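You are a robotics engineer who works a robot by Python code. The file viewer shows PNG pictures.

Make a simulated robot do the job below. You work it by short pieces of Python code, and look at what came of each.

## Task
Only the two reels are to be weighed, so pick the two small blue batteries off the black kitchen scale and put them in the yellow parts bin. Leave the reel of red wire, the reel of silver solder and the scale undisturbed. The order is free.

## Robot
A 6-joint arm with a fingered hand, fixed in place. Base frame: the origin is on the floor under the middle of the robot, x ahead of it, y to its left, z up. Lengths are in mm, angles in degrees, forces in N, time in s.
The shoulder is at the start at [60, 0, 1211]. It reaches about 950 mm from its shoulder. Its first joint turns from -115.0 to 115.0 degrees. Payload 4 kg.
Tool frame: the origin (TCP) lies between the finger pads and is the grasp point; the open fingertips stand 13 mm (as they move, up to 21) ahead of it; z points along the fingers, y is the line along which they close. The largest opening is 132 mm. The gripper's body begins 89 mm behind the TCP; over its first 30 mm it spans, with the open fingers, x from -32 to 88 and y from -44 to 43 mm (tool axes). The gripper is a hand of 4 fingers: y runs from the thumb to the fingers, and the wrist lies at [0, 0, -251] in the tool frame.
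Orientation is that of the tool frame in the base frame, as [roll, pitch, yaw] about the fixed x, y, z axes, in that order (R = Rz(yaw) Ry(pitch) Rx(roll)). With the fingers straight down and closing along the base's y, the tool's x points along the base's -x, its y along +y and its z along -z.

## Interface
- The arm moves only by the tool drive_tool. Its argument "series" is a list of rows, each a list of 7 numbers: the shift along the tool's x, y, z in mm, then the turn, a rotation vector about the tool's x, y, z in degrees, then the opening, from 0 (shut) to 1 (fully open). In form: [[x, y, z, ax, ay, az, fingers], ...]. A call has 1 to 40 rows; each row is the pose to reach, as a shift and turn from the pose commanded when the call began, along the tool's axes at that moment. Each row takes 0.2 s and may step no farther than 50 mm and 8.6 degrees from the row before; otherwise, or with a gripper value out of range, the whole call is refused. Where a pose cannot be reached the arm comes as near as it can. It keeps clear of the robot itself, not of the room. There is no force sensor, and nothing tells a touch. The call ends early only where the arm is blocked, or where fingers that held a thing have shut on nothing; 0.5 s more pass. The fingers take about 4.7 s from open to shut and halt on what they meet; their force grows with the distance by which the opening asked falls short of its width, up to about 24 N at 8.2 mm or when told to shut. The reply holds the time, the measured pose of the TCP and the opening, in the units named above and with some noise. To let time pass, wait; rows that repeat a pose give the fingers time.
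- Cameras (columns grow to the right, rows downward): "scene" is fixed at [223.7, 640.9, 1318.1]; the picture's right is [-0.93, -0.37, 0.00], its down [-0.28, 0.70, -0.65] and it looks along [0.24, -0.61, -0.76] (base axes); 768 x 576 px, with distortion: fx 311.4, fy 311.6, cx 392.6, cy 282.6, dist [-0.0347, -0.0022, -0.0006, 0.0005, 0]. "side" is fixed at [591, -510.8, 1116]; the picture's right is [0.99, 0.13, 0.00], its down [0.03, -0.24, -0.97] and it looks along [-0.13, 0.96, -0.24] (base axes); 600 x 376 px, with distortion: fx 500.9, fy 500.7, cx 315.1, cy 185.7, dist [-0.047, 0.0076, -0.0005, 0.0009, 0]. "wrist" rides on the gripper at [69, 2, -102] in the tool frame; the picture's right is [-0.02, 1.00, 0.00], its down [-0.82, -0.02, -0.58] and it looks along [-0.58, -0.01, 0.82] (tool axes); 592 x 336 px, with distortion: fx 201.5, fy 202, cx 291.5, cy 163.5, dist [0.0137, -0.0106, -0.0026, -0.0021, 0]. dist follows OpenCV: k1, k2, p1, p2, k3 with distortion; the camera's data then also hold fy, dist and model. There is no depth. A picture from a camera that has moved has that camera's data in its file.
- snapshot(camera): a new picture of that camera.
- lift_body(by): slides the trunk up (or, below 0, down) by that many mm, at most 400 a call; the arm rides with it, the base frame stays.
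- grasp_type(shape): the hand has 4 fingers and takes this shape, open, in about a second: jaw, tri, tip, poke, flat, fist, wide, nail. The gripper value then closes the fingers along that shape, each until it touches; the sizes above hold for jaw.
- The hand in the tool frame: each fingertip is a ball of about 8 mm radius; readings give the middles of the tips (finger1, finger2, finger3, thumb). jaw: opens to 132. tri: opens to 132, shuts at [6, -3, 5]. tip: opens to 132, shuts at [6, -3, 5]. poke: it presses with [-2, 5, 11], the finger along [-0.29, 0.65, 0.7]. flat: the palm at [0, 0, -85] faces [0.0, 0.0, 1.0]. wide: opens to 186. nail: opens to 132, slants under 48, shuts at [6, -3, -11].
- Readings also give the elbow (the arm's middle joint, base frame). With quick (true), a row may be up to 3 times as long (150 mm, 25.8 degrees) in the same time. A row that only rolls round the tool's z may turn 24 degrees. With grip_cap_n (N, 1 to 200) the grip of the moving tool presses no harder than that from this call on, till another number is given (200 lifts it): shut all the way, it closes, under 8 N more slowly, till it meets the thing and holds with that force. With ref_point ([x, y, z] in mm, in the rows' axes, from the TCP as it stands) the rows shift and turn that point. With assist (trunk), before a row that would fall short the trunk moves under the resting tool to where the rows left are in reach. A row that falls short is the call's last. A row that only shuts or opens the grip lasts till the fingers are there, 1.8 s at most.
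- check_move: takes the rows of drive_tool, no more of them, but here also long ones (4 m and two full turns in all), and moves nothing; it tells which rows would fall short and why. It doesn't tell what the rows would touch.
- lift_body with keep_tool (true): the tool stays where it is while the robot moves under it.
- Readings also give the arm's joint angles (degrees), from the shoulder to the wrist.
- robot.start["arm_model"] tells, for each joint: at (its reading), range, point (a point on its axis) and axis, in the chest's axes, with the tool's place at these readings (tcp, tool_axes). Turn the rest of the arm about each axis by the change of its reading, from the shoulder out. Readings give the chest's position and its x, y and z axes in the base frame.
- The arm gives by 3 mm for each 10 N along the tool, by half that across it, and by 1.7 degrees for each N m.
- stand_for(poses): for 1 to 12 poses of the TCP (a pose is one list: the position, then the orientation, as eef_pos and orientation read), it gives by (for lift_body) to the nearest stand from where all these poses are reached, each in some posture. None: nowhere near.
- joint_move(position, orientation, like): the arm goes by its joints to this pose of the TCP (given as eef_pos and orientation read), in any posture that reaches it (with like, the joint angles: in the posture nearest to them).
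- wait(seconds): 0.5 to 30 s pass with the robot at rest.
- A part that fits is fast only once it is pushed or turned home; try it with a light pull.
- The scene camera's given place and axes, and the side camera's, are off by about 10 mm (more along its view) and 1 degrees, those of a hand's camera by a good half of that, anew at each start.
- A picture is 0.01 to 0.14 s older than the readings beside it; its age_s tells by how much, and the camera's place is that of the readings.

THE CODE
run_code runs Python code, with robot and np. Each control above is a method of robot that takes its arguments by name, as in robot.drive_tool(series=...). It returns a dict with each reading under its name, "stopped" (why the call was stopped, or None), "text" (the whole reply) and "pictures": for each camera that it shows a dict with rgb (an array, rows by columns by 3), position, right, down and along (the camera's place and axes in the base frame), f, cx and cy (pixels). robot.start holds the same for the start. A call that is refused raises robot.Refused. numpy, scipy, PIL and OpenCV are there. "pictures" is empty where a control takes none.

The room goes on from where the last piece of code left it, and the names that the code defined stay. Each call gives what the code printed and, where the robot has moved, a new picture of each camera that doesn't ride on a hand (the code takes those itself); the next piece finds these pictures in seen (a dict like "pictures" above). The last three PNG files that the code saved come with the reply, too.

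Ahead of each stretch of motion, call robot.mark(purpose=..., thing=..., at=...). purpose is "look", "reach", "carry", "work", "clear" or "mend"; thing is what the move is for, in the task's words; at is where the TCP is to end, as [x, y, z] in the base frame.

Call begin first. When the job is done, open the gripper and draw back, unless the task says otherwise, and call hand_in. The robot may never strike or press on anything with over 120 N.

Request:
begin()

```text
The code runs in /workdir/runs/start0.
time_s: 0.0
eef_pos: [554.0, -65.2, 1086.0]
orientation: [-180.0, 0.0, 180.0]
width: 132.0
shape: jaw
fingertips: [[17.9, 73.8, 5.2], [-18.4, 73.9, 5.0], [-17.8, -74.1, 5.1], [18.0, -74.2, 5.3]]
joint angles: [7.5, 34.5, 0.0, 97.9, 0.0, 47.6, -97.5]
elbow: [310.1, -33.1, 1513.3]
trunk travel left (down, up): [-918.0, 72.0]
chest position: [-0.3, 0.1, 1211.3]
chest axes: [[1.0, 0.0004, 0.0], [-0.0004, 1.0, 0.0], [0.0, 0.0, 1.0]]
at 0 s; pictures: scene, side
```

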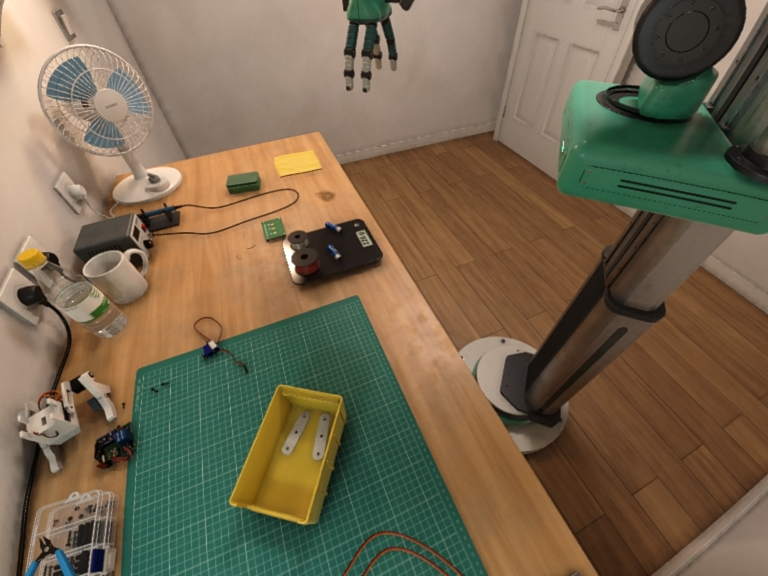

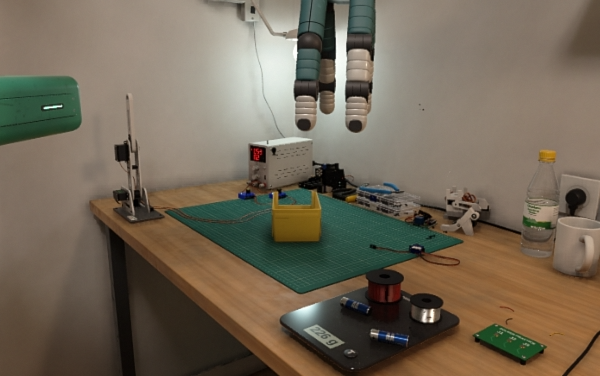

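```python
import cv2, json
from PIL import Image
print(robot.start.keys())
print(robot.start['arm_model'])
P={}
for c in ['scene','side','wrist']:
    r=robot.snapshot(camera=c)
    P[c]=r['pictures'][c]
    print(c,{k:v for k,v in P[c].items() if k!='rgb'})
def crop(p,box,s,name):
    im=Image.fromarray(p['rgb']).crop(box)
    im=im.resize((im.width*s,im.height*s),Image.BICUBIC); im.save(name)
crop(P['scene'],(270,200,400,300),8,'a.png')
crop(P['side'],(270,255,470,376),6,'b.png')
crop(P['wrist'],(0,0,592,336),2,'c.png')
```

```text
dict_keys(['stopped', 'text', 'time_s', 'eef_pos', 'orientation', 'width', 'shape', 'fingertips', 'joint angles', 'elbow', 'trunk travel left (down, up)', 'chest position', 'chest axes', 'pictures', 'arm_model'])
{'at': [7.48, 34.46, 0.0, 97.91, -0.01, 47.63, -97.49], 'range': [[-112.0, 112.0], [-18.0, 155.0], [0.0, 0.0], [2.0, 147.0], [-164.0, 164.0], [-115.0, 115.0], [-172.0, 172.0]], 'point': [[60.0, 0.0, -100.0], [60.0, 0.0, 0.0], [125.6, -8.6, 96.4], [309.2, -32.7, 300.4], [404.4, -45.2, 263.2], [553.9, -64.8, 125.6], [553.9, -64.8, 55.6]], 'axis': [[0.0, 0.0, -1.0], [0.1301, 0.9915, 0.0], [0.0, 0.0, 0.0], [0.1301, 0.9915, 0.0], [0.7325, -0.0961, -0.6739], [0.13, 0.9915, -0.0001], [-0.0001, -0.0001, -1.0]], 'slides': [False, False, False, False, False, False, False], 'tcp': [553.9, -64.8, -125.7], 'tool_axes': [[-1.0, -0.0004, 0.0001], [-0.0004, 1.0, -0.0001], [-0.0001, -0.0001, -1.0]]}
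scene {'position': array([ 223.7,  640.9, 1318.1]), 'right': array([-0.9284, -0.3717,  0.    ]), 'down': array([-0.2814,  0.7029, -0.6532]), 'along': array([ 0.2428, -0.6064, -0.7572]), 'f': 311.4, 'cx': 392.6, 'cy': 282.6, 'fy': 311.6, 'dist': array([-0.0347, -0.0022, -0.0006,  0.0005,  0.    ]), 'model': 'radial', 'age_s': 0.034}
side {'position': array([ 591. , -510.8, 1116. ]), 'right': array([0.991 , 0.1336, 0.    ]), 'down': array([ 0.0319, -0.2365, -0.9711]), 'along': array([-0.1297,  0.9624, -0.2386]), 'f': 500.9, 'cx': 315.1, 'cy': 185.7, 'fy': 500.7, 'dist': array([-0.047 ,  0.0076, -0.0005,  0.0009,  0.    ]), 'model': 'radial', 'age_s': 0.034}
wrist {'position': array([ 484.7,  -61.8, 1189. ]), 'right': array([2.370e-02, 9.997e-01, 1.000e-04]), 'down': array([ 0.8162, -0.0195,  0.5775]), 'along': array([ 0.5774, -0.0136, -0.8164]), 'f': 201.5, 'cx': 291.5, 'cy': 163.5, 'fy': 202.0, 'dist': array([ 0.0137, -0.0106, -0.0026, -0.0021,  0.    ]), 'model': 'radial', 'age_s': 0.043}
at 0 s; pictures: a.png, b.png, c.png
```

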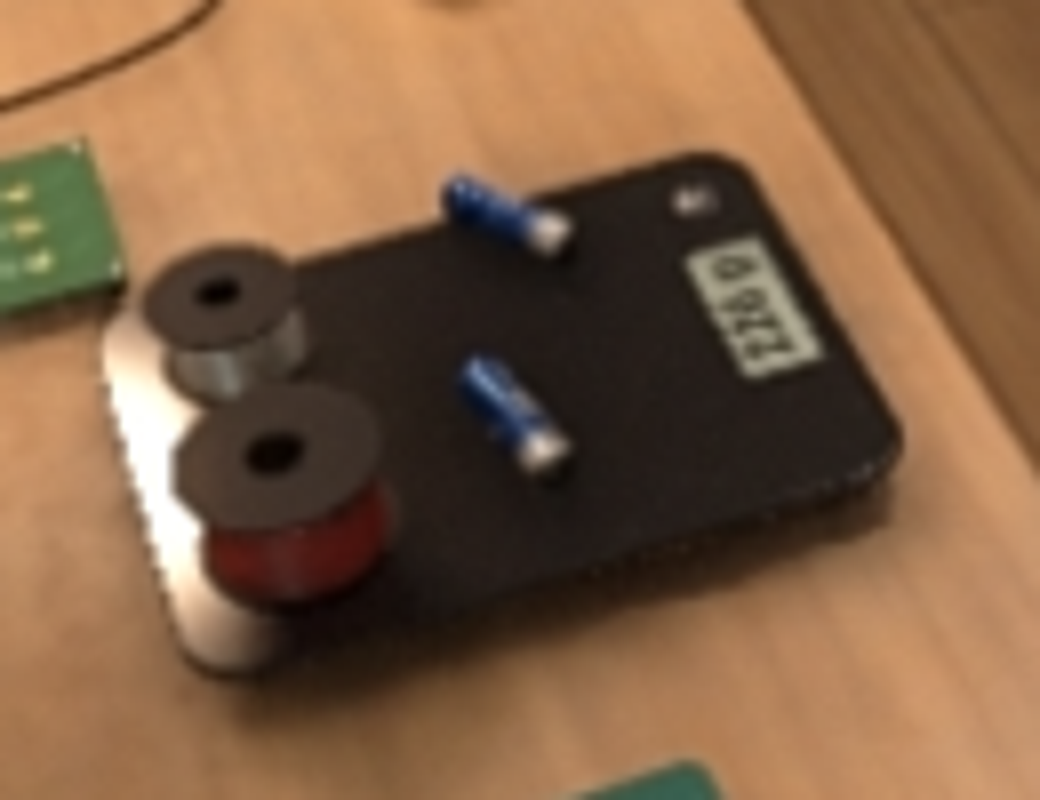

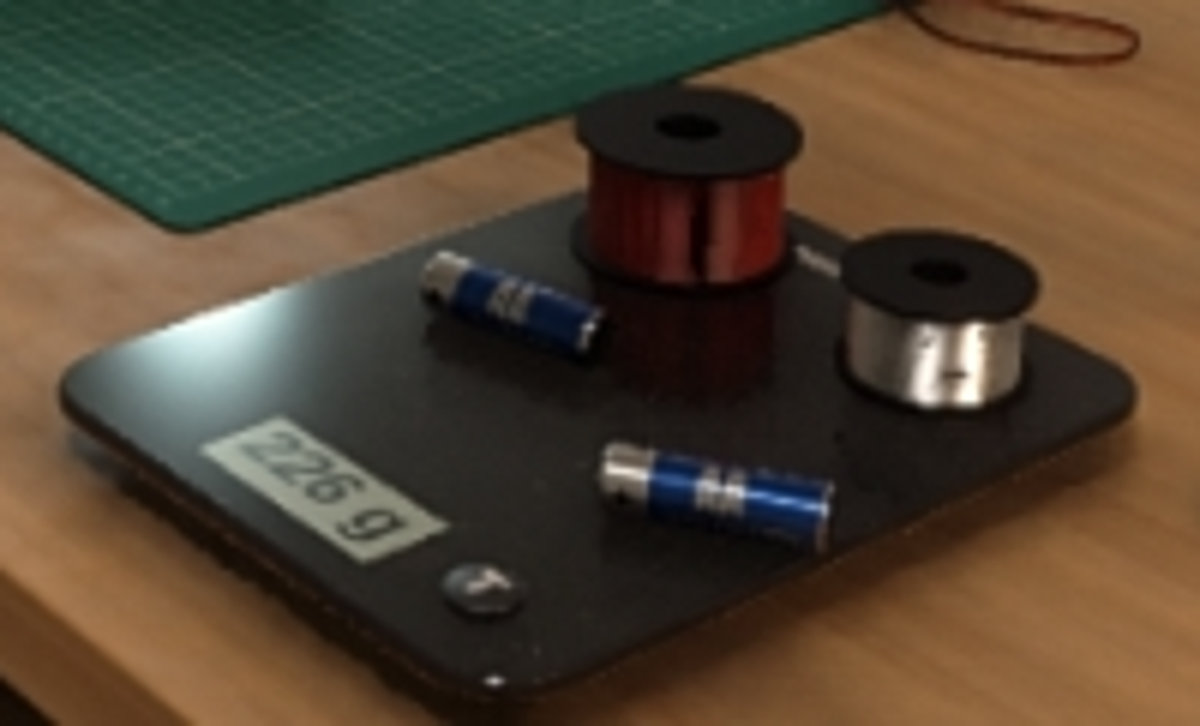

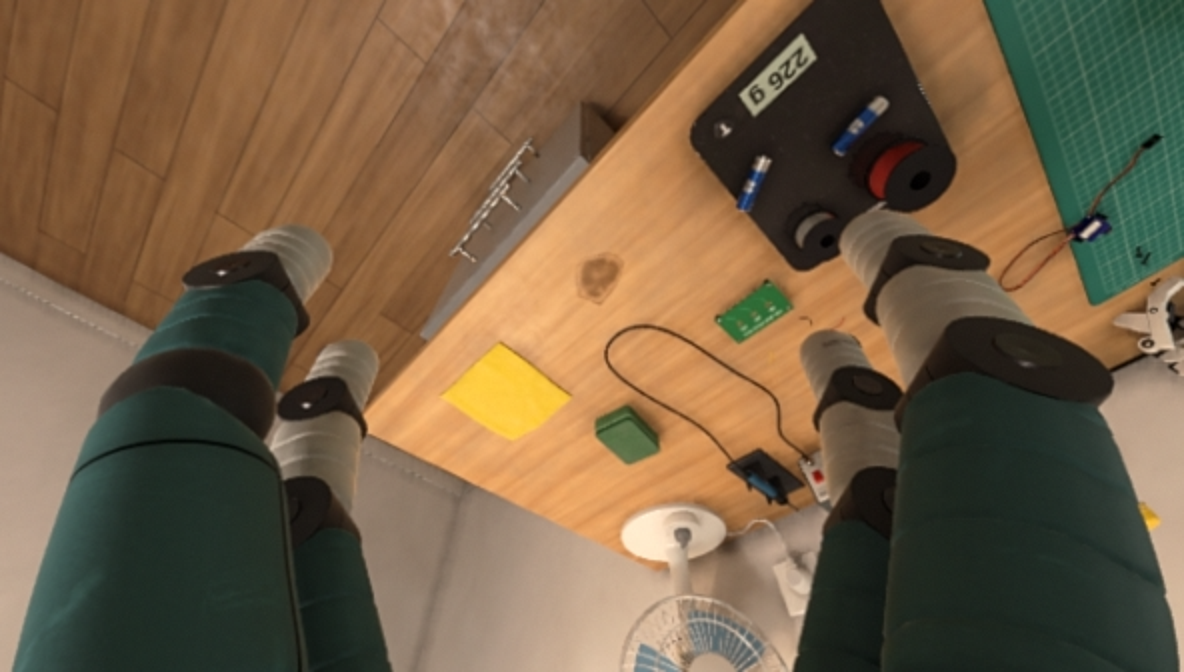

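```python
def avg(c,n=6):
    ims=[]
    for i in range(n):
        p=robot.snapshot(camera=c)['pictures'][c]; ims.append(p['rgb'].astype(float))
    p=dict(p); p['rgb']=np.mean(ims,0).round().astype(np.uint8); return p
for c in P: P[c]=avg(c)
crop(P['wrist'],(335,0,495,180),6,'a.png')
crop(P['scene'],(210,370,370,540),6,'b.png')
crop(P['side'],(255,175,345,255),10,'c.png')
```

```text
at 0 s; pictures: a.png, b.png, c.png
```

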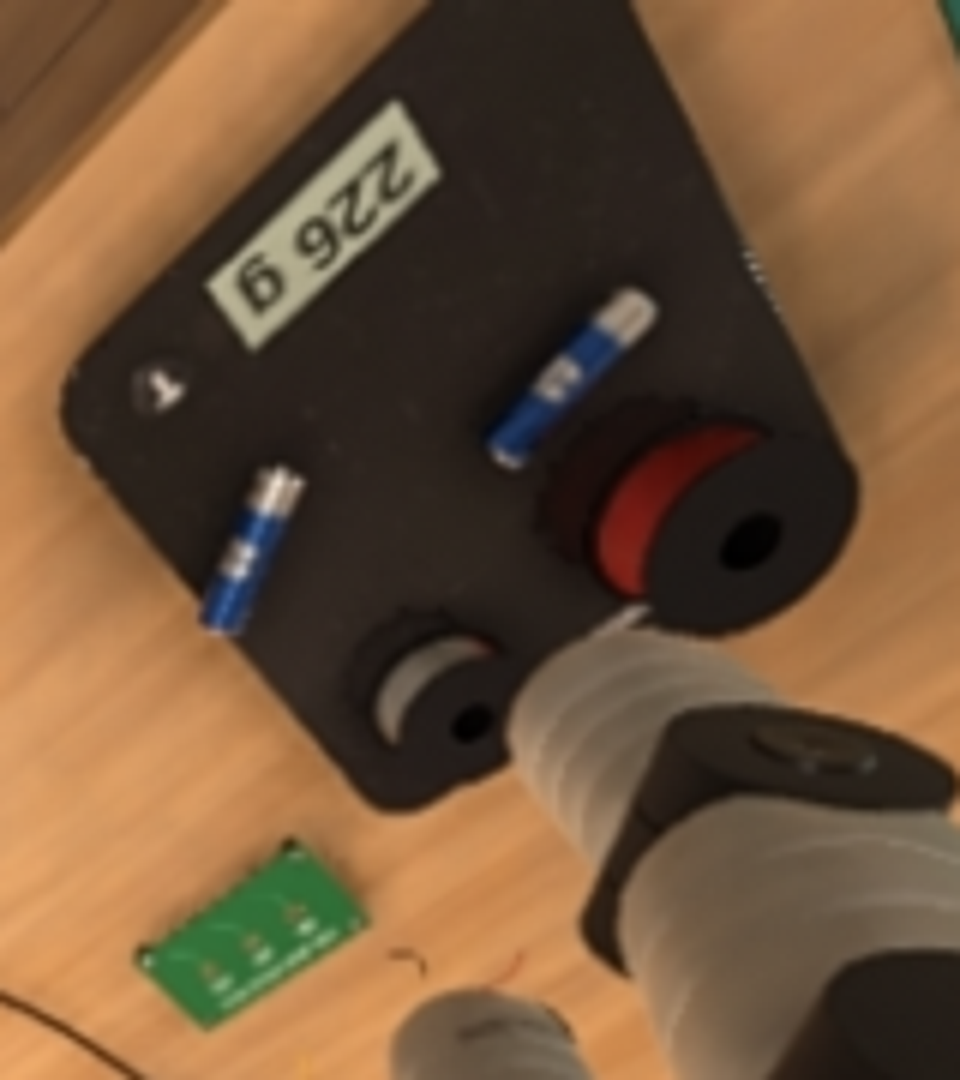

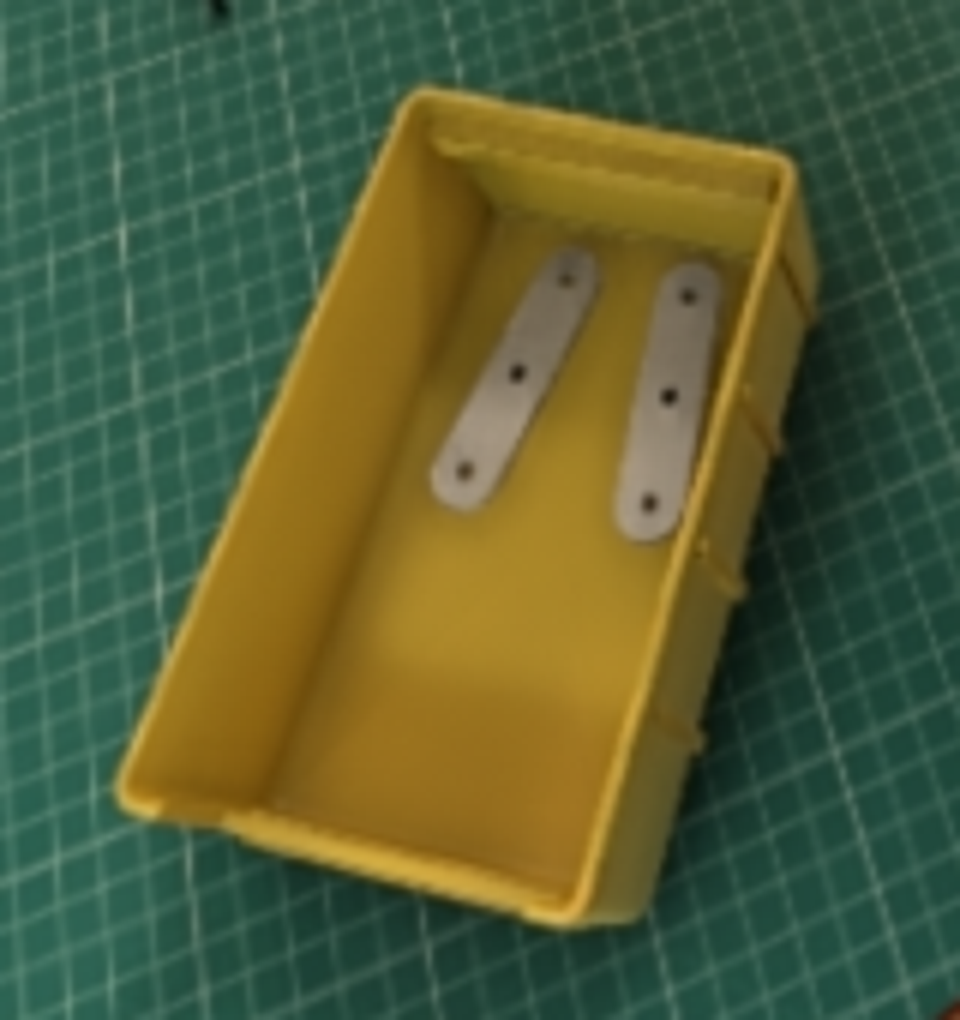

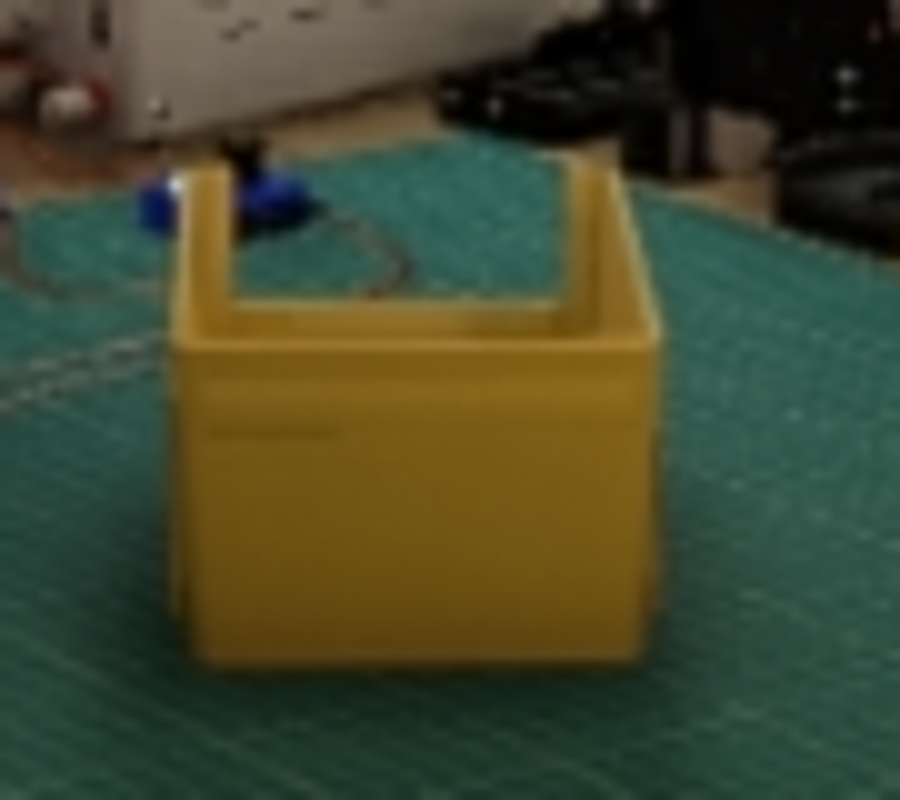

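```python
crop(P['scene'],(330,30,410,100),12,'a.png')
crop(P['side'],(285,70,385,140),10,'b.png')
crop(P['side'],(360,220,560,376),6,'c.png')
```

```text
at 0 s; pictures: a.png, b.png, c.png
```

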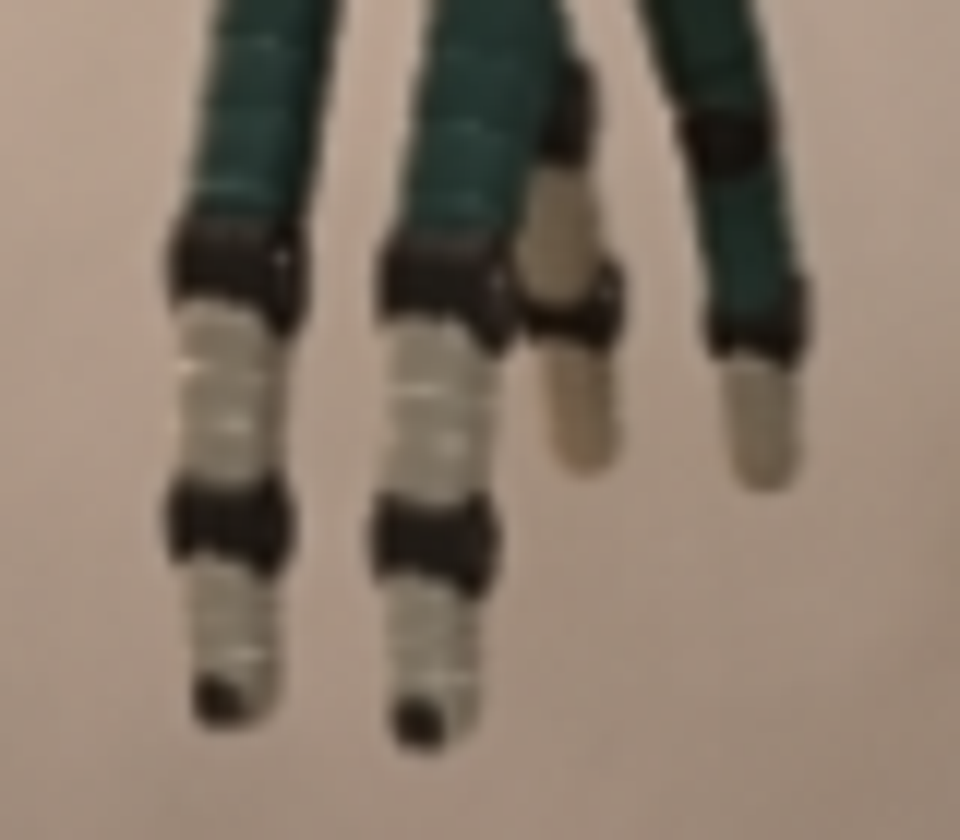

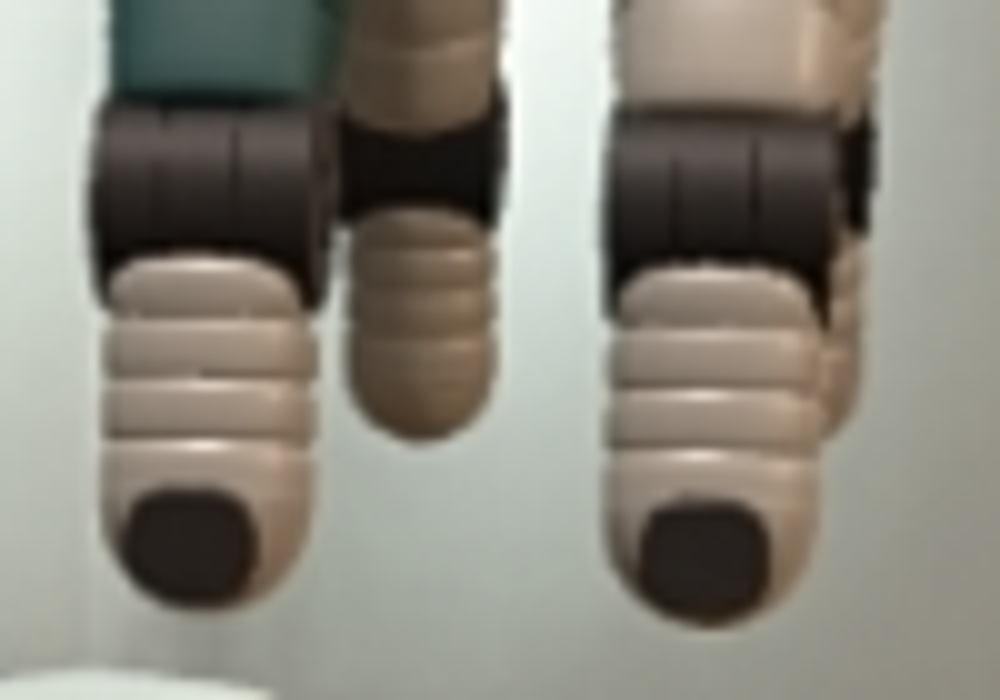

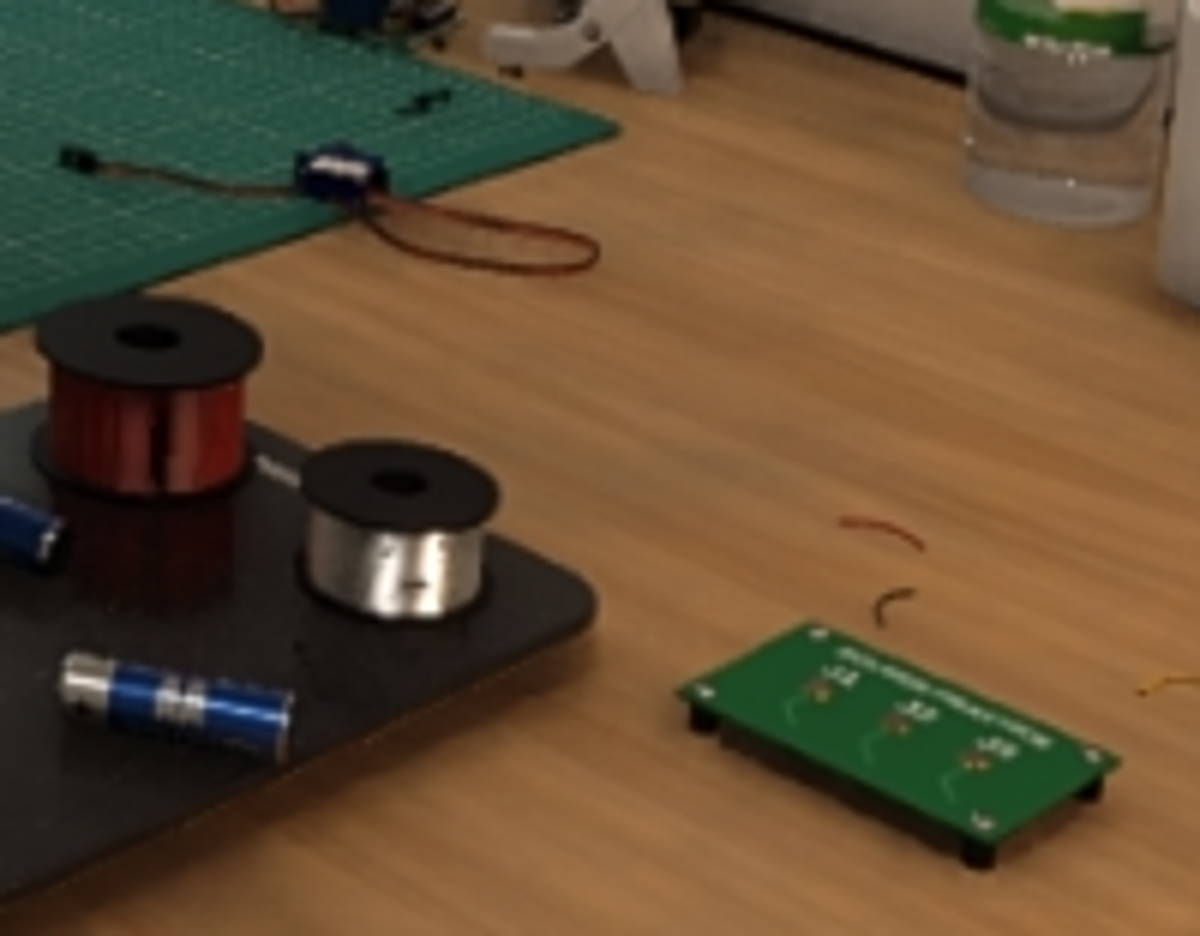

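```python
crop(P['scene'],(120,200,380,400),5,'a.png')
crop(P['wrist'],(480,40,592,170),8,'b.png')
crop(P['wrist'],(100,90,500,230),3,'c.png')
```

```text
at 0 s; pictures: a.png, b.png, c.png
```

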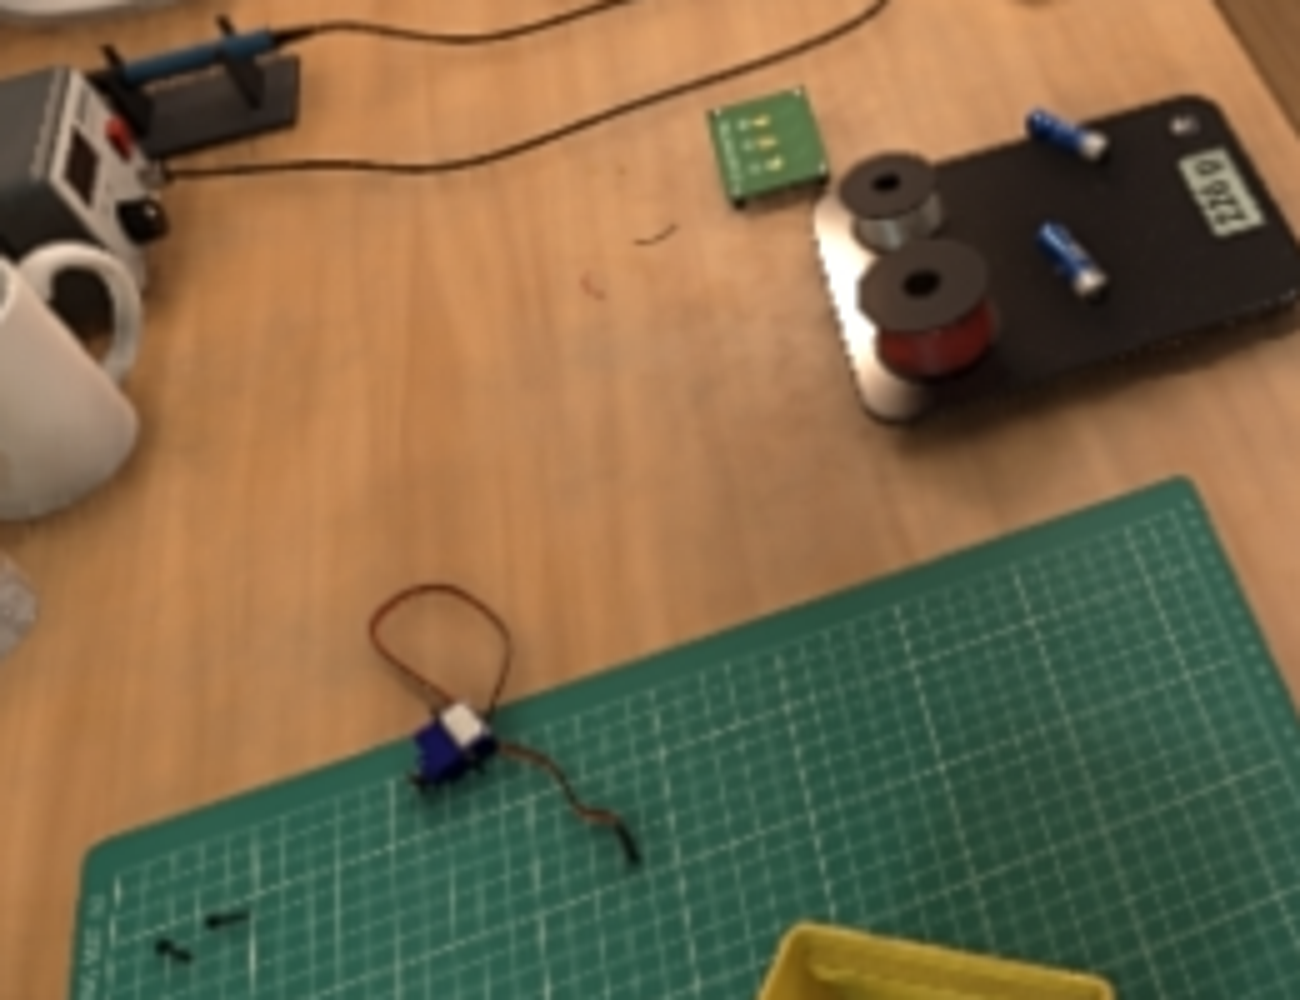

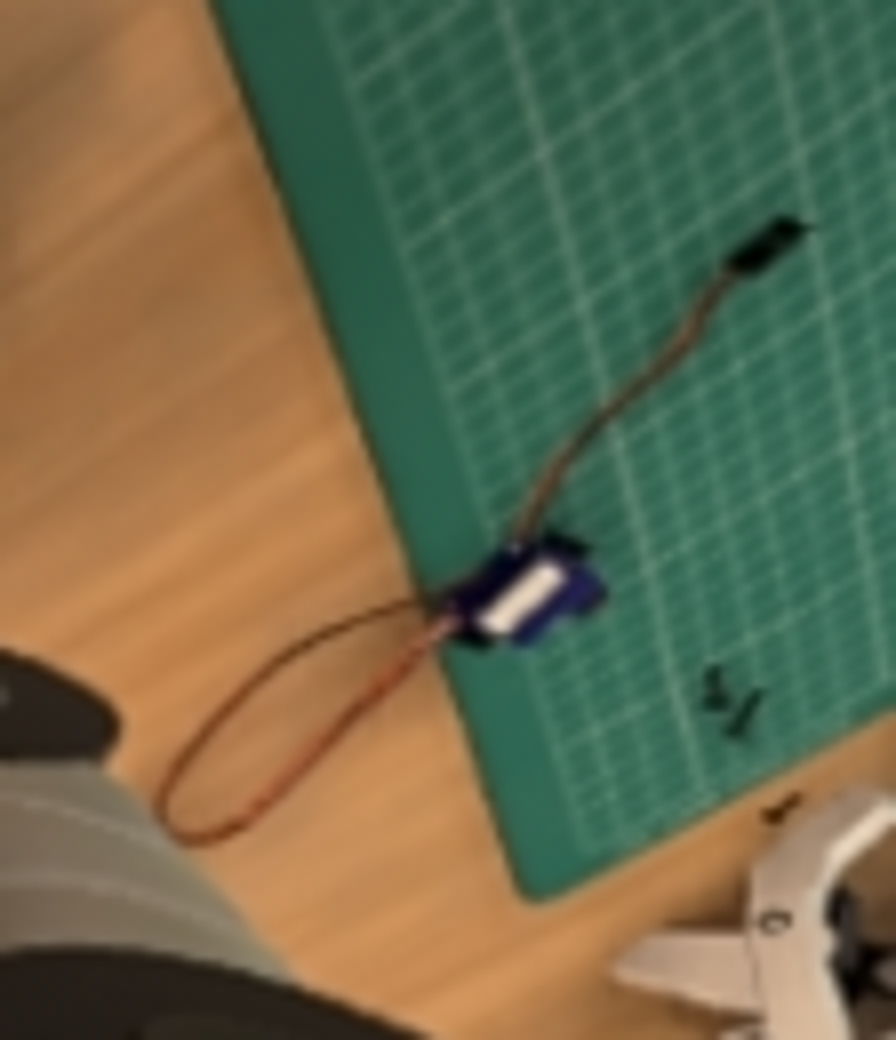

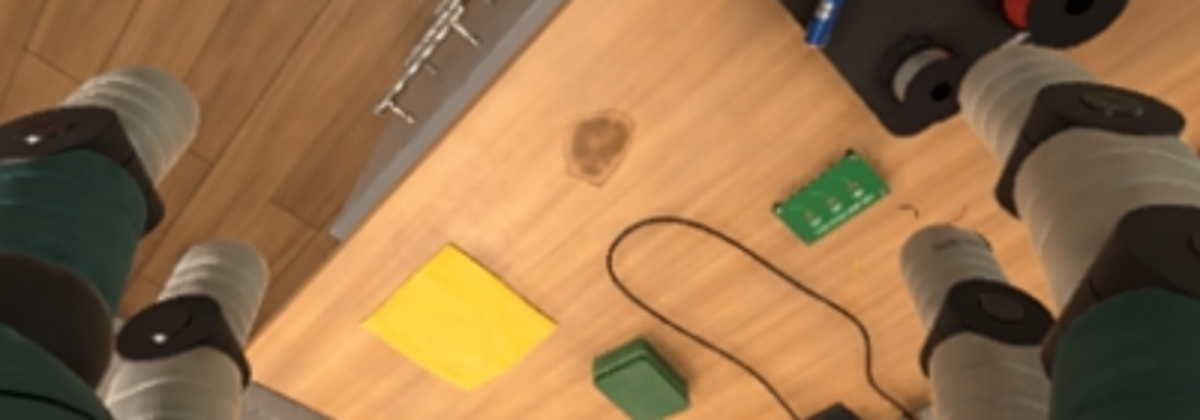

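```python
from scipy.spatial.transform import Rotation as Rot
from scipy.optimize import least_squares
def C(x0,y0,s): return lambda u,v:(x0+u/s-0.5,y0+v/s-0.5)
sc1=C(270,200,8); sd1=C(270,255,6); w1=C(335,0,6); sc2=C(210,370,6); sd2=C(255,175,10)
sc3=C(330,30,12); sd3=C(285,70,10); sd4=C(360,220,6); sc4=C(120,200,5); w2=C(480,40,8); w3=C(100,90,3)
obs={
'TL':dict(scene=sc1(752,380),side=sd1(279,417),wrist=w1(441,175)),
'TR':dict(scene=sc1(686,258),side=sd1(449,526),wrist=w1(252,352)),
'BL':dict(scene=sc1(822,357),side=sd1(202,449),wrist=w1(397,99)),
'BR':dict(scene=sc1(755,236),side=sd1(368,563),wrist=w1(206,287)),
'T':dict(scene=sc1(692,200),side=sd1(484,583),wrist=w1(160,387)),
'red':dict(scene=sc1(276,453),side=sd1(688,126),wrist=w1(751,541)),
'sil':dict(scene=sc1(217,292),side=sd1(939,272),wrist=w1(472,723)),
'bin1':dict(scene=sc2(790,157),side=sd2(180,345)),
'bin2':dict(scene=sc2(415,92),side=sd2(657,342)),
'bin3':dict(scene=sc2(578,920),side=sd2(190,165)),
'bin4':dict(scene=sc2(120,802),side=sd2(607,160)),
'mat1':dict(scene=sc4(1187,477),side=sd1(185,232)),
'mat2':dict(scene=sc4(90,848),side=sd4(620,128),wrist=w2(533,903)),
'plug':dict(scene=sc4(627,845),side=sd4(78,160),wrist=w2(766,246)),
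'servo':dict(scene=sc4(461,722),side=sd4(340,165),wrist=w2(522,598)),
'p1':dict(scene=sc4(830,175),side=sd4(675,694),wrist=w1(297,840)),
'p2':dict(scene=sc4(731,202),side=sd4(812,620),wrist=w1(371,918)),
'p3':dict(scene=sc4(708,108),side=sd4(1123,761),wrist=w1(206,1031)),
'p4':dict(scene=sc4(803,86),side=sd4(988,842),wrist=w1(134,964)),
'A':dict(scene=sc1(508,216),side=sd1(716,495),wrist=w1(252,551)),
'B':dict(scene=sc1(515,415),side=sd1(515,303),wrist=w1(571,377)),
'knot':dict(scene=(325.5,195.5),wrist=w3(597,143)),
}
s0=robot.start
R0=Rot.from_euler('xyz',s0['orientation'],degrees=True).as_matrix()
tips=[np.array(s0['eef_pos'])+R0@np.array(t) for t in s0['fingertips']]
known=[('scene',tips[0],sc3(436,705)),('scene',tips[1],sc3(236,685)),('scene',tips[2],sc3(586,440)),('scene',tips[3],sc3(765,457)),
('side',tips[0],sd3(422,368)),('side',tips[2],sd3(712,522)),('side',tips[3],sd3(208,508)),
('wrist',tips[0],w3(1008,88)),('wrist',tips[1],w3(940,258)),('wrist',tips[2],w3(230,272)),('wrist',tips[3],w3(150,108))]
def camRT(p,d=np.zeros(6)):
    R=np.array([p['right'],p['down'],p['along']],float)
    u,_,vt=np.linalg.svd(R); R=u@vt
    pos=np.array(p['position'])+R.T@d[:3]
    return Rot.from_rotvec(np.radians(d[3:])).as_matrix()@R,pos
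def K(p): return np.array([[p['f'],0,p['cx']],[0,p['fy'],p['cy']],[0,0,1]])
def proj(p,X,d=np.zeros(6)):
    R,t=camRT(p,d); Xc=(np.atleast_2d(X)-t)@R.T
    return cv2.projectPoints(Xc.astype(float),np.zeros(3),np.zeros(3),K(p),np.array(p['dist'],float))[0].reshape(-1,2).squeeze()
def ray(p,uv,d=np.zeros(6)):
    R,t=camRT(p,d); n=cv2.undistortPoints(np.array([[uv]],float),K(p),np.array(p['dist'],float)).ravel()
    v=R.T@np.array([n[0],n[1],1]); return t,v/np.linalg.norm(v)
def tri(rs):
    A=sum(np.eye(3)-np.outer(v,v) for t,v in rs); b=sum((np.eye(3)-np.outer(v,v))@t for t,v in rs); return np.linalg.solve(A,b)
def onz(p,uv,z,d=np.zeros(6)):
    t,v=ray(p,uv,d); return t+v*(z-t[2])/v[2]
names=list(obs); cams=['scene','side','wrist']
X0=np.array([tri([ray(P[c],uv) for c,uv in obs[n].items()]) for n in names])
def res(x):
    D={c:x[6*i:6*i+6] for i,c in enumerate(cams)}; X=x[18:].reshape(-1,3); r=[]
    for n,Xi in zip(names,X):
        for c,uv in obs[n].items(): r+=list((proj(P[c],Xi,D[c])-uv)/0.4)
    for c,Xi,uv in known: r+=list((proj(P[c],Xi,D[c])-uv)/(2.5 if c=='wrist' else 0.6))
    for c in cams:
        s=0.55 if c=='wrist' else 1
        r+=list(D[c]/(np.array([6,6,9,.6,.6,.6])*s))
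    zz=X[:4,2]; r+=list((zz-zz.mean())/0.3)
    r.append((X[names.index('mat1'),2]-X[names.index('mat2'),2])/0.5)
    zz=X[7:11,2]; r+=list((zz-zz.mean())/0.7)
    return np.array(r)
sol=least_squares(res,np.r_[np.zeros(18),X0.ravel()],loss='soft_l1')
D={c:sol.x[6*i:6*i+6] for i,c in enumerate(cams)}; X=dict(zip(names,sol.x[18:].reshape(-1,3)))
np.set_printoptions(precision=1,suppress=True)
print(D,sol.cost)
cov=np.linalg.inv(sol.jac.T@sol.jac); sd=np.sqrt(np.diag(cov))[18:].reshape(-1,3)
for i,n in enumerate(names): print(n,X0[i],X[n],sd[i],[proj(P[c],X[n],D[c])-uv for c,uv in obs[n].items()])
for c,Xi,uv in known: print(c,proj(P[c],Xi,D[c])-uv,proj(P[c],Xi)-uv)
zb=(X['A'][2]+X['B'][2])/2
for n,c,a,b in [('A','wrist',w1(285,474),w1(219,628)),('A','side',sd1(606,471),sd1(826,517)),('B','wrist',w1(642,297),w1(499,458)),('B','side',sd1(432,275),sd1(596,332))]:
    a=onz(P[c],a,zb,D[c]); b=onz(P[c],b,zb,D[c]); print(n,c,a,b,(a+b)/2,np.linalg.norm(a-b),np.degrees(np.arctan2(*(b-a)[[1,0]])))
```

```text
{'scene': array([-4.3,  3.5, 28.7,  0.3,  0.1, -0.6]), 'side': array([-0. , -2.8,  8.4, -0.8, -0.4,  0.3]), 'wrist': array([-2.7, -0.1, 12.9,  0.3, -0. , -0.1])} 26.70712706190199
TL [506.8 127.  769.5] [511.1 131.7 769.9] [1.5 2.1 3. ] [array([-0.5, -0.3]), array([ 0.1, -0. ]), array([-0. , -0.5])]
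TR [550.9  83.  770.4] [554.1  88.2 770. ] [1.4 1.8 3. ] [array([-0.2,  0. ]), array([0.2, 0.1]), array([ 0. , -0.4])]
BL [490.2 109.4 769.8] [494.5 114.7 769.8] [1.5 2.  3. ] [array([-0.2, -0.2]), array([-0.6, -0.1]), array([-0. ,  0.2])]
BR [534.1  65.  770.9] [537.6  71.  770. ] [1.3 1.7 3. ] [array([-0.2,  0.2]), array([-0.2,  0.1]), array([-0.1,  0.1])]
T [560.4  56.8 772.4] [563.2  62.2 772.5] [1.3 1.8 3. ] [array([ 0.2, -0.3]), array([0.1, 0.2]), array([ 0.4, -0. ])]
red [602.5 237.7 801.8] [604.8 238.7 803.3] [1.7 2.9 2.8] [array([-0.1, -0. ]), array([-0.,  0.]), array([-0., -0.])]
sil [664.2 177.  793.3] [665.2 178.5 794.7] [1.8 2.6 2.8] [array([0.1, 0.1]), array([ 0.1, -0. ]), array([ 0., -0.])]
bin1 [368.3 494.1 813.8] [371.8 496.7 830.5] [2.9 5.1 3.1] [array([0.2, 0. ]), array([ 0.3, -0.1])]
bin2 [470.5 517.6 813.9] [470.2 517.4 830.1] [2.5 5.3 3.1] [array([ 0., -0.]), array([ 0. , -0.3])]
bin3 [333.5 662.6 809.4] [340.2 651.8 830.7] [3.5 6.6 3.2] [array([-0.,  0.]), array([-0.1,  0.2])]
bin4 [437.2 683.7 811.1] [439.3 671.3 830.8] [3.  6.9 3.2] [array([-0.,  0.]), array([-0.1,  0.3])]
mat1 [467.8 247.2 743.6] [467.6 262.  753. ] [2.  3.2 3.3] [array([-0.3,  0. ]), array([-0.2,  0.2])]
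mat2 [782.4 588.4 743.7] [780.8 576.5 752.9] [3.4 6.3 3.4] [array([ 0. , -0.1]), array([ 0.1, -0.2]), array([ 0. , -0.1])]
plug [580.4 504.3 751.1] [583.6 497.6 758.3] [2.4 5.3 3.4] [array([0.1, 0. ]), array([ 0.1, -0. ]), array([0. , 0.1])]
servo [671.1 489.7 759.7] [672.2 482.5 766.5] [2.6 5.3 3.3] [array([0.1, 0. ]), array([ 0., -0.]), array([0. , 0.1])]
p1 [729.  148.3 755.3] [728.5 150.  758.3] [2.3 2.7 3.3] [array([ 0.1, -0.3]), array([0.2, 0.1]), array([ 0.6, -0.2])]
p2 [766.9 187.4 755.8] [766.4 187.8 759.3] [2.7 2.9 3.3] [array([-0.8, -0.4]), array([-0.5,  0.3]), array([0.1, 0.3])]
p3 [824.6 129.2 757.3] [822.7 129.8 759.8] [3.  2.6 3.3] [array([-0.1,  0.2]), array([-0.1, -0.1]), array([-0.5,  0.1])]
p4 [786.3  91.4 757.3] [784.4  93.6 759.3] [2.7 2.2 3.3] [array([0.2, 0.1]), array([ 0.2, -0.1]), array([ 0. , -0.5])]
A [609.5  93.7 777. ] [611.6  98.1 776.9] [1.5 2.  3. ] [array([0.1, 0.4]), array([ 0. , -0.2]), array([-0.3,  0. ])]
B [560.1 177.9 778.6] [563.1 181.8 778.7] [1.5 2.7 3.2] [array([0.2, 0.8]), array([-0.1, -0.4]), array([-0.3,  0.2])]
knot [714.8 -48.8 769. ] [723.2 -53.  749.4] [2.9 1.6 3.9] [array([0.6, 0.1]), array([0.1, 0.4])]
scene [-0.1  0.2] [ 0.3 12.5]
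scene [ 0.2 -0.3] [ 1.4 11.8]
scene [ 0.3 -0.2] [ 0.5 11.8]
scene [-0.1 -0. ] [-0.5 12.2]
side [0.5 0.2] [ 3.  -8.3]
side [-0.8 -0.4] [ 1.  -9.8]
side [0.4 0.4] [ 3.2 -8.8]
wrist [0.  0.6] [-20.7   6.6]
wrist [-0.  -0.6] [-15.3  -0.7]
wrist [-1.  -1.4] [ 5.8 -2. ]
wrist [0.7 0.2] [11.6  5. ]
A wrist [588.  103.4 777.8] [636.3  92.8 777.8] [612.1  98.1 777.8] 49.432697571240794 -12.37412654798964
A side [587.4 103.2 777.8] [634.9  89.9 777.8] [611.2  96.5 777.8] 49.260988698300814 -15.640049762625688
B wrist [542.3 195.8 777.8] [585.1 168.9 777.8] [563.7 182.4 777.8] 50.626620803172656 -32.16482306421719
B side [541.7 194.9 777.8] [583.5 169.5 777.8] [562.6 182.2 777.8] 48.93823612230229 -31.27741781044195
at 0 s; pictures: none, as the robot has not moved
```

```python
cmd=dict(p=np.array([553.9,-65.0,1085.8]),yaw=180.0,g=1.0)
def Rw(yaw): return Rot.from_euler('xyz',[180,0,yaw],degrees=True).as_matrix()
def rows_for(ps,yaws,gs):
    R=Rw(cmd['yaw']); out=[]
    for p,y,g in zip(ps,yaws,gs):
        out.append([*map(float,R.T@(np.array(p)-cmd['p'])),*map(float,np.degrees(Rot.from_matrix(R.T@Rw(y)).as_rotvec())),float(g)])
    return out
def run(ps,yaws,gs,**kw):
    r=robot.drive_tool(series=rows_for(ps,yaws,gs),**kw)
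    cmd.update(p=np.array(ps[-1],float),yaw=float(yaws[-1]),g=float(gs[-1]))
    print(r['text']); print('stopped',r['stopped'],'cmd',cmd); return r
def ease(n):
    t=np.arange(1,n+1)/n; return t*t*(3-2*t)
def line(p,yaw,g,n):
    s=ease(n); t=np.arange(1,n+1)/n
    return [cmd['p']+(np.array(p)-cmd['p'])*k for k in s], cmd['yaw']+(yaw-cmd['yaw'])*s, cmd['g']+(g-cmd['g'])*t
print(robot.stand_for(poses=[[611.6,97.5,783,180,0,166],[563,182,783,180,0,148],[402,600,770,180,0,-168.6],[402,600,880,180,0,-168.6]])['text'])
tr=line([611.6,97.5,835],166,32/132,18)
ck=robot.check_move(series=rows_for(*tr)); print(ck['text'])
print(robot.check_move(series=rows_for([[611.6,97.5,835],[611.6,97.5,783],[611.6,97.5,880],[402,600,880],[402,600,770],[402,600,880],[563,182,860],[563,182,783]],[166,166,166,191.4,191.4,191.4,148,148],[.2]*8))['text'])
```

```text
by: None
every row is in reach
fingertips at the last pose, as now bent (base frame): [[612.0, 174.0, 830.0], [647.0, 165.0, 830.0], [611.0, 22.0, 830.0], [576.0, 30.0, 830.0]]
would fall short: row 5, 6 (row 5: the arm is stretched; short by 98.0 mm and 0.0 degrees; another posture of the arm reaches the last pose; with assist the robot looks for a place from which the rows are in reach)
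fingertips at the last pose, as now bent (base frame): [[587.0, 254.0, 778.0], [617.0, 235.0, 778.0], [539.0, 110.0, 778.0], [508.0, 129.0, 778.0]]
at 0 s; pictures: scene, side
```

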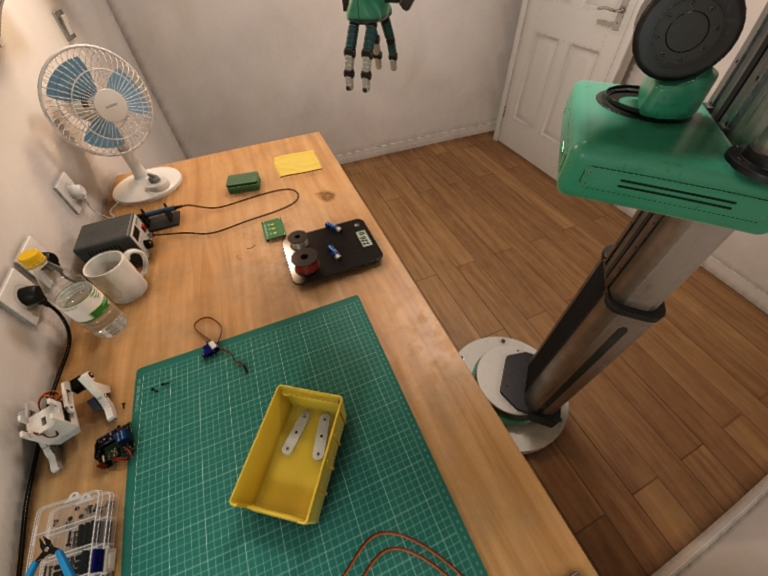

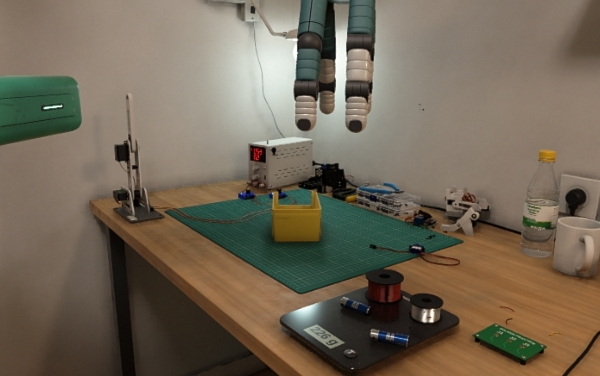

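```python
bc=(X['bin1']+X['bin2']+X['bin3']+X['bin4'])/4
bl=(X['bin3']+X['bin4']-X['bin1']-X['bin2']); bl[2]=0; bl/=np.linalg.norm(bl); bw=np.array([bl[1],-bl[0],0])
print(bc,bl*100,np.degrees(np.arctan2(bl[1],bl[0])))
for n,uv in dict(p1a=(578,247),p1b=(455,512),p2a=(692,262),p2b=(645,542),fl_near=(495,212),fl_left=(275,790)).items():
    q=onz(P['scene'],sc2(*uv),756,D['scene']); print(n,q,'along',(q-bc)@bl,'across',(q-bc)@bw)
def Rt(yaw,tilt): return Rw(yaw)@Rot.from_euler('x',-tilt,degrees=True).as_matrix()
print(Rt(191.4,10)[:,2]*100)
for al in [-20,0,20,40]:
  for tilt in [0,8,12,15]:
    q=bc+bl*al; o=list(Rot.from_matrix(Rt(191.4,tilt)).as_euler('xyz',degrees=True))
    w=np.array([q[0],q[1],770])-251*Rt(191.4,tilt)[:,2]
    print(al,tilt,round(np.hypot(w[0]-60,w[1])),robot.stand_for(poses=[[611.6,97.5,783,180,0,166],[563,182,783,180,0,148],[q[0],q[1],770]+o,[q[0],q[1],870]+o])['text'])
```

```text
[405.4 584.3 830.5] [-19.8  98.    0. ] 101.4363188257238
p1a [438.4 521.  756. ] along -68.57661174181366 across 19.79469813942898
p1b [432.5 592.2 756. ] along 2.3790698490759468 across 28.19527745768984
p2a [406.2 512.6 756. ] along -70.41271241203343 across -13.35942411749487
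p2b [382.8 579.6 756. ] along -0.06532231578351579 across -23.046498643879367
fl_near [465.8 521.4 756. ] along -73.64370677107051 across 46.74890871500921
fl_left [438.9 661.5 756. ] along 69.00815749315713 across 48.13844826558402
[ -3.4  17.  -98.5]
-20 0 664 by: None
-20 8 639 by: -100.0
-20 12 627 by: -100.0
-20 15 618 by: -100.0
0 0 679 by: None
0 8 653 by: None
0 12 641 by: -100.0
0 15 632 by: -100.0
20 0 694 by: None
20 8 668 by: None
20 12 655 by: None
20 15 646 by: -100.0
40 0 709 by: None
40 8 682 by: None
40 12 670 by: None
40 15 660 by: None
at 0 s; pictures: scene, side
```

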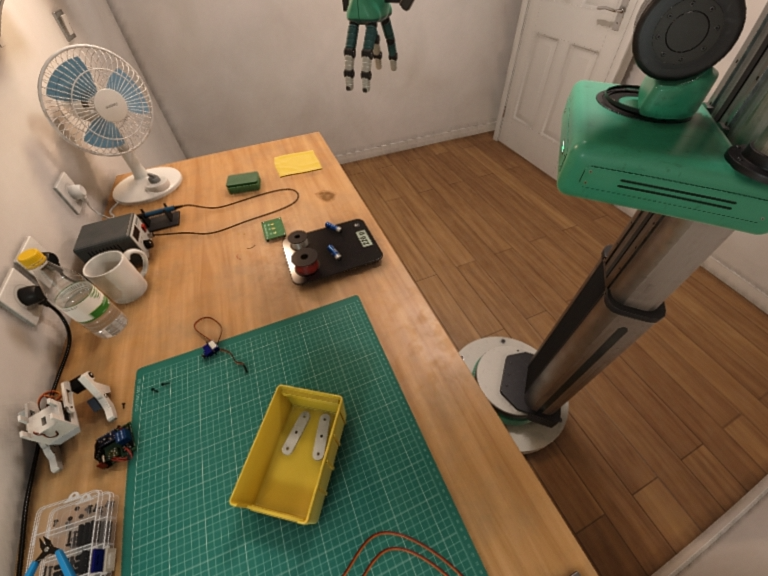

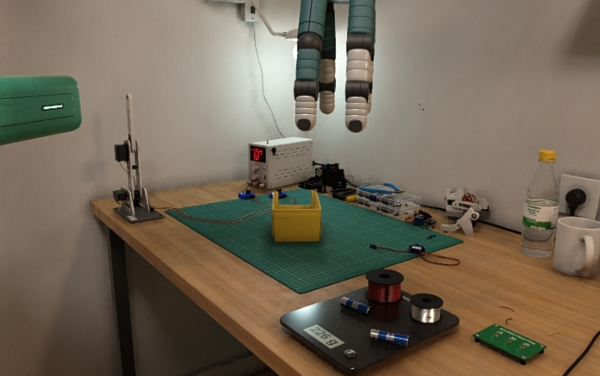

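```python
robot.mark(purpose='reach',thing='first small blue battery',at=[611.6,97.5,785])
r=robot.lift_body(by=-120); print(r['text'])
cmd['p']=cmd['p']+np.array([0,0,-120.])
assert np.linalg.norm(np.array(r['eef_pos'])-cmd['p'])<4
r1=run(*line([611.6,97.5,832],166,32/132,18))
Q={c:avg(c) for c in cams}
crop(Q['wrist'],(146,20,446,250),4,'a.png')
crop(Q['side'],(290,170,490,376),5,'b.png')
crop(Q['scene'],(270,130,400,300),6,'c.png')
```

```text
time_s: 2.0
eef_pos: [555.7, -64.8, 965.7]
orientation: [-180.0, 0.0, 180.0]
width: 132.0
shape: jaw
fingertips: [[17.9, 73.8, 5.2], [-18.4, 73.9, 5.0], [-17.8, -74.1, 5.1], [18.0, -74.2, 5.3]]
joint angles: [7.5, 34.5, 0.0, 97.8, 0.0, 47.7, -97.5]
elbow: [306.2, -34.7, 1391.8]
trunk travel left (down, up): [-798.0, 192.0]
chest position: [-0.4, -0.3, 1092.2]
chest axes: [[1.0, 0.0, 0.0], [0.0, 1.0, 0.0], [0.0, 0.0, 1.0]]
time_s: 6.1
eef_pos: [611.1, 97.1, 832.4]
orientation: [180.0, -0.1, 166.2]
width: 32.2
shape: jaw
fingertips: [[18.9, 21.8, 4.5], [-17.5, 21.9, 5.4], [-18.4, -22.0, 4.6], [17.7, -23.1, 5.3]]
joint angles: [-10.0, 54.4, 0.0, 85.5, 0.1, 40.1, -66.3]
elbow: [393.4, 59.1, 1288.4]
joints allow a turn about the tool's z of: [230.0, -100.0]
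trunk travel left (down, up): [-798.0, 192.0]
chest position: [-0.4, -0.3, 1092.2]
chest axes: [[1.0, 0.0, 0.0], [0.0, 1.0, 0.0], [0.0, 0.0, 1.0]]
stopped None cmd {'p': array([611.6,  97.5, 832. ]), 'yaw': 166.0, 'g': 0.24242424242424243}
at 6 s; pictures: scene, side, a.png, b.png, c.png
```

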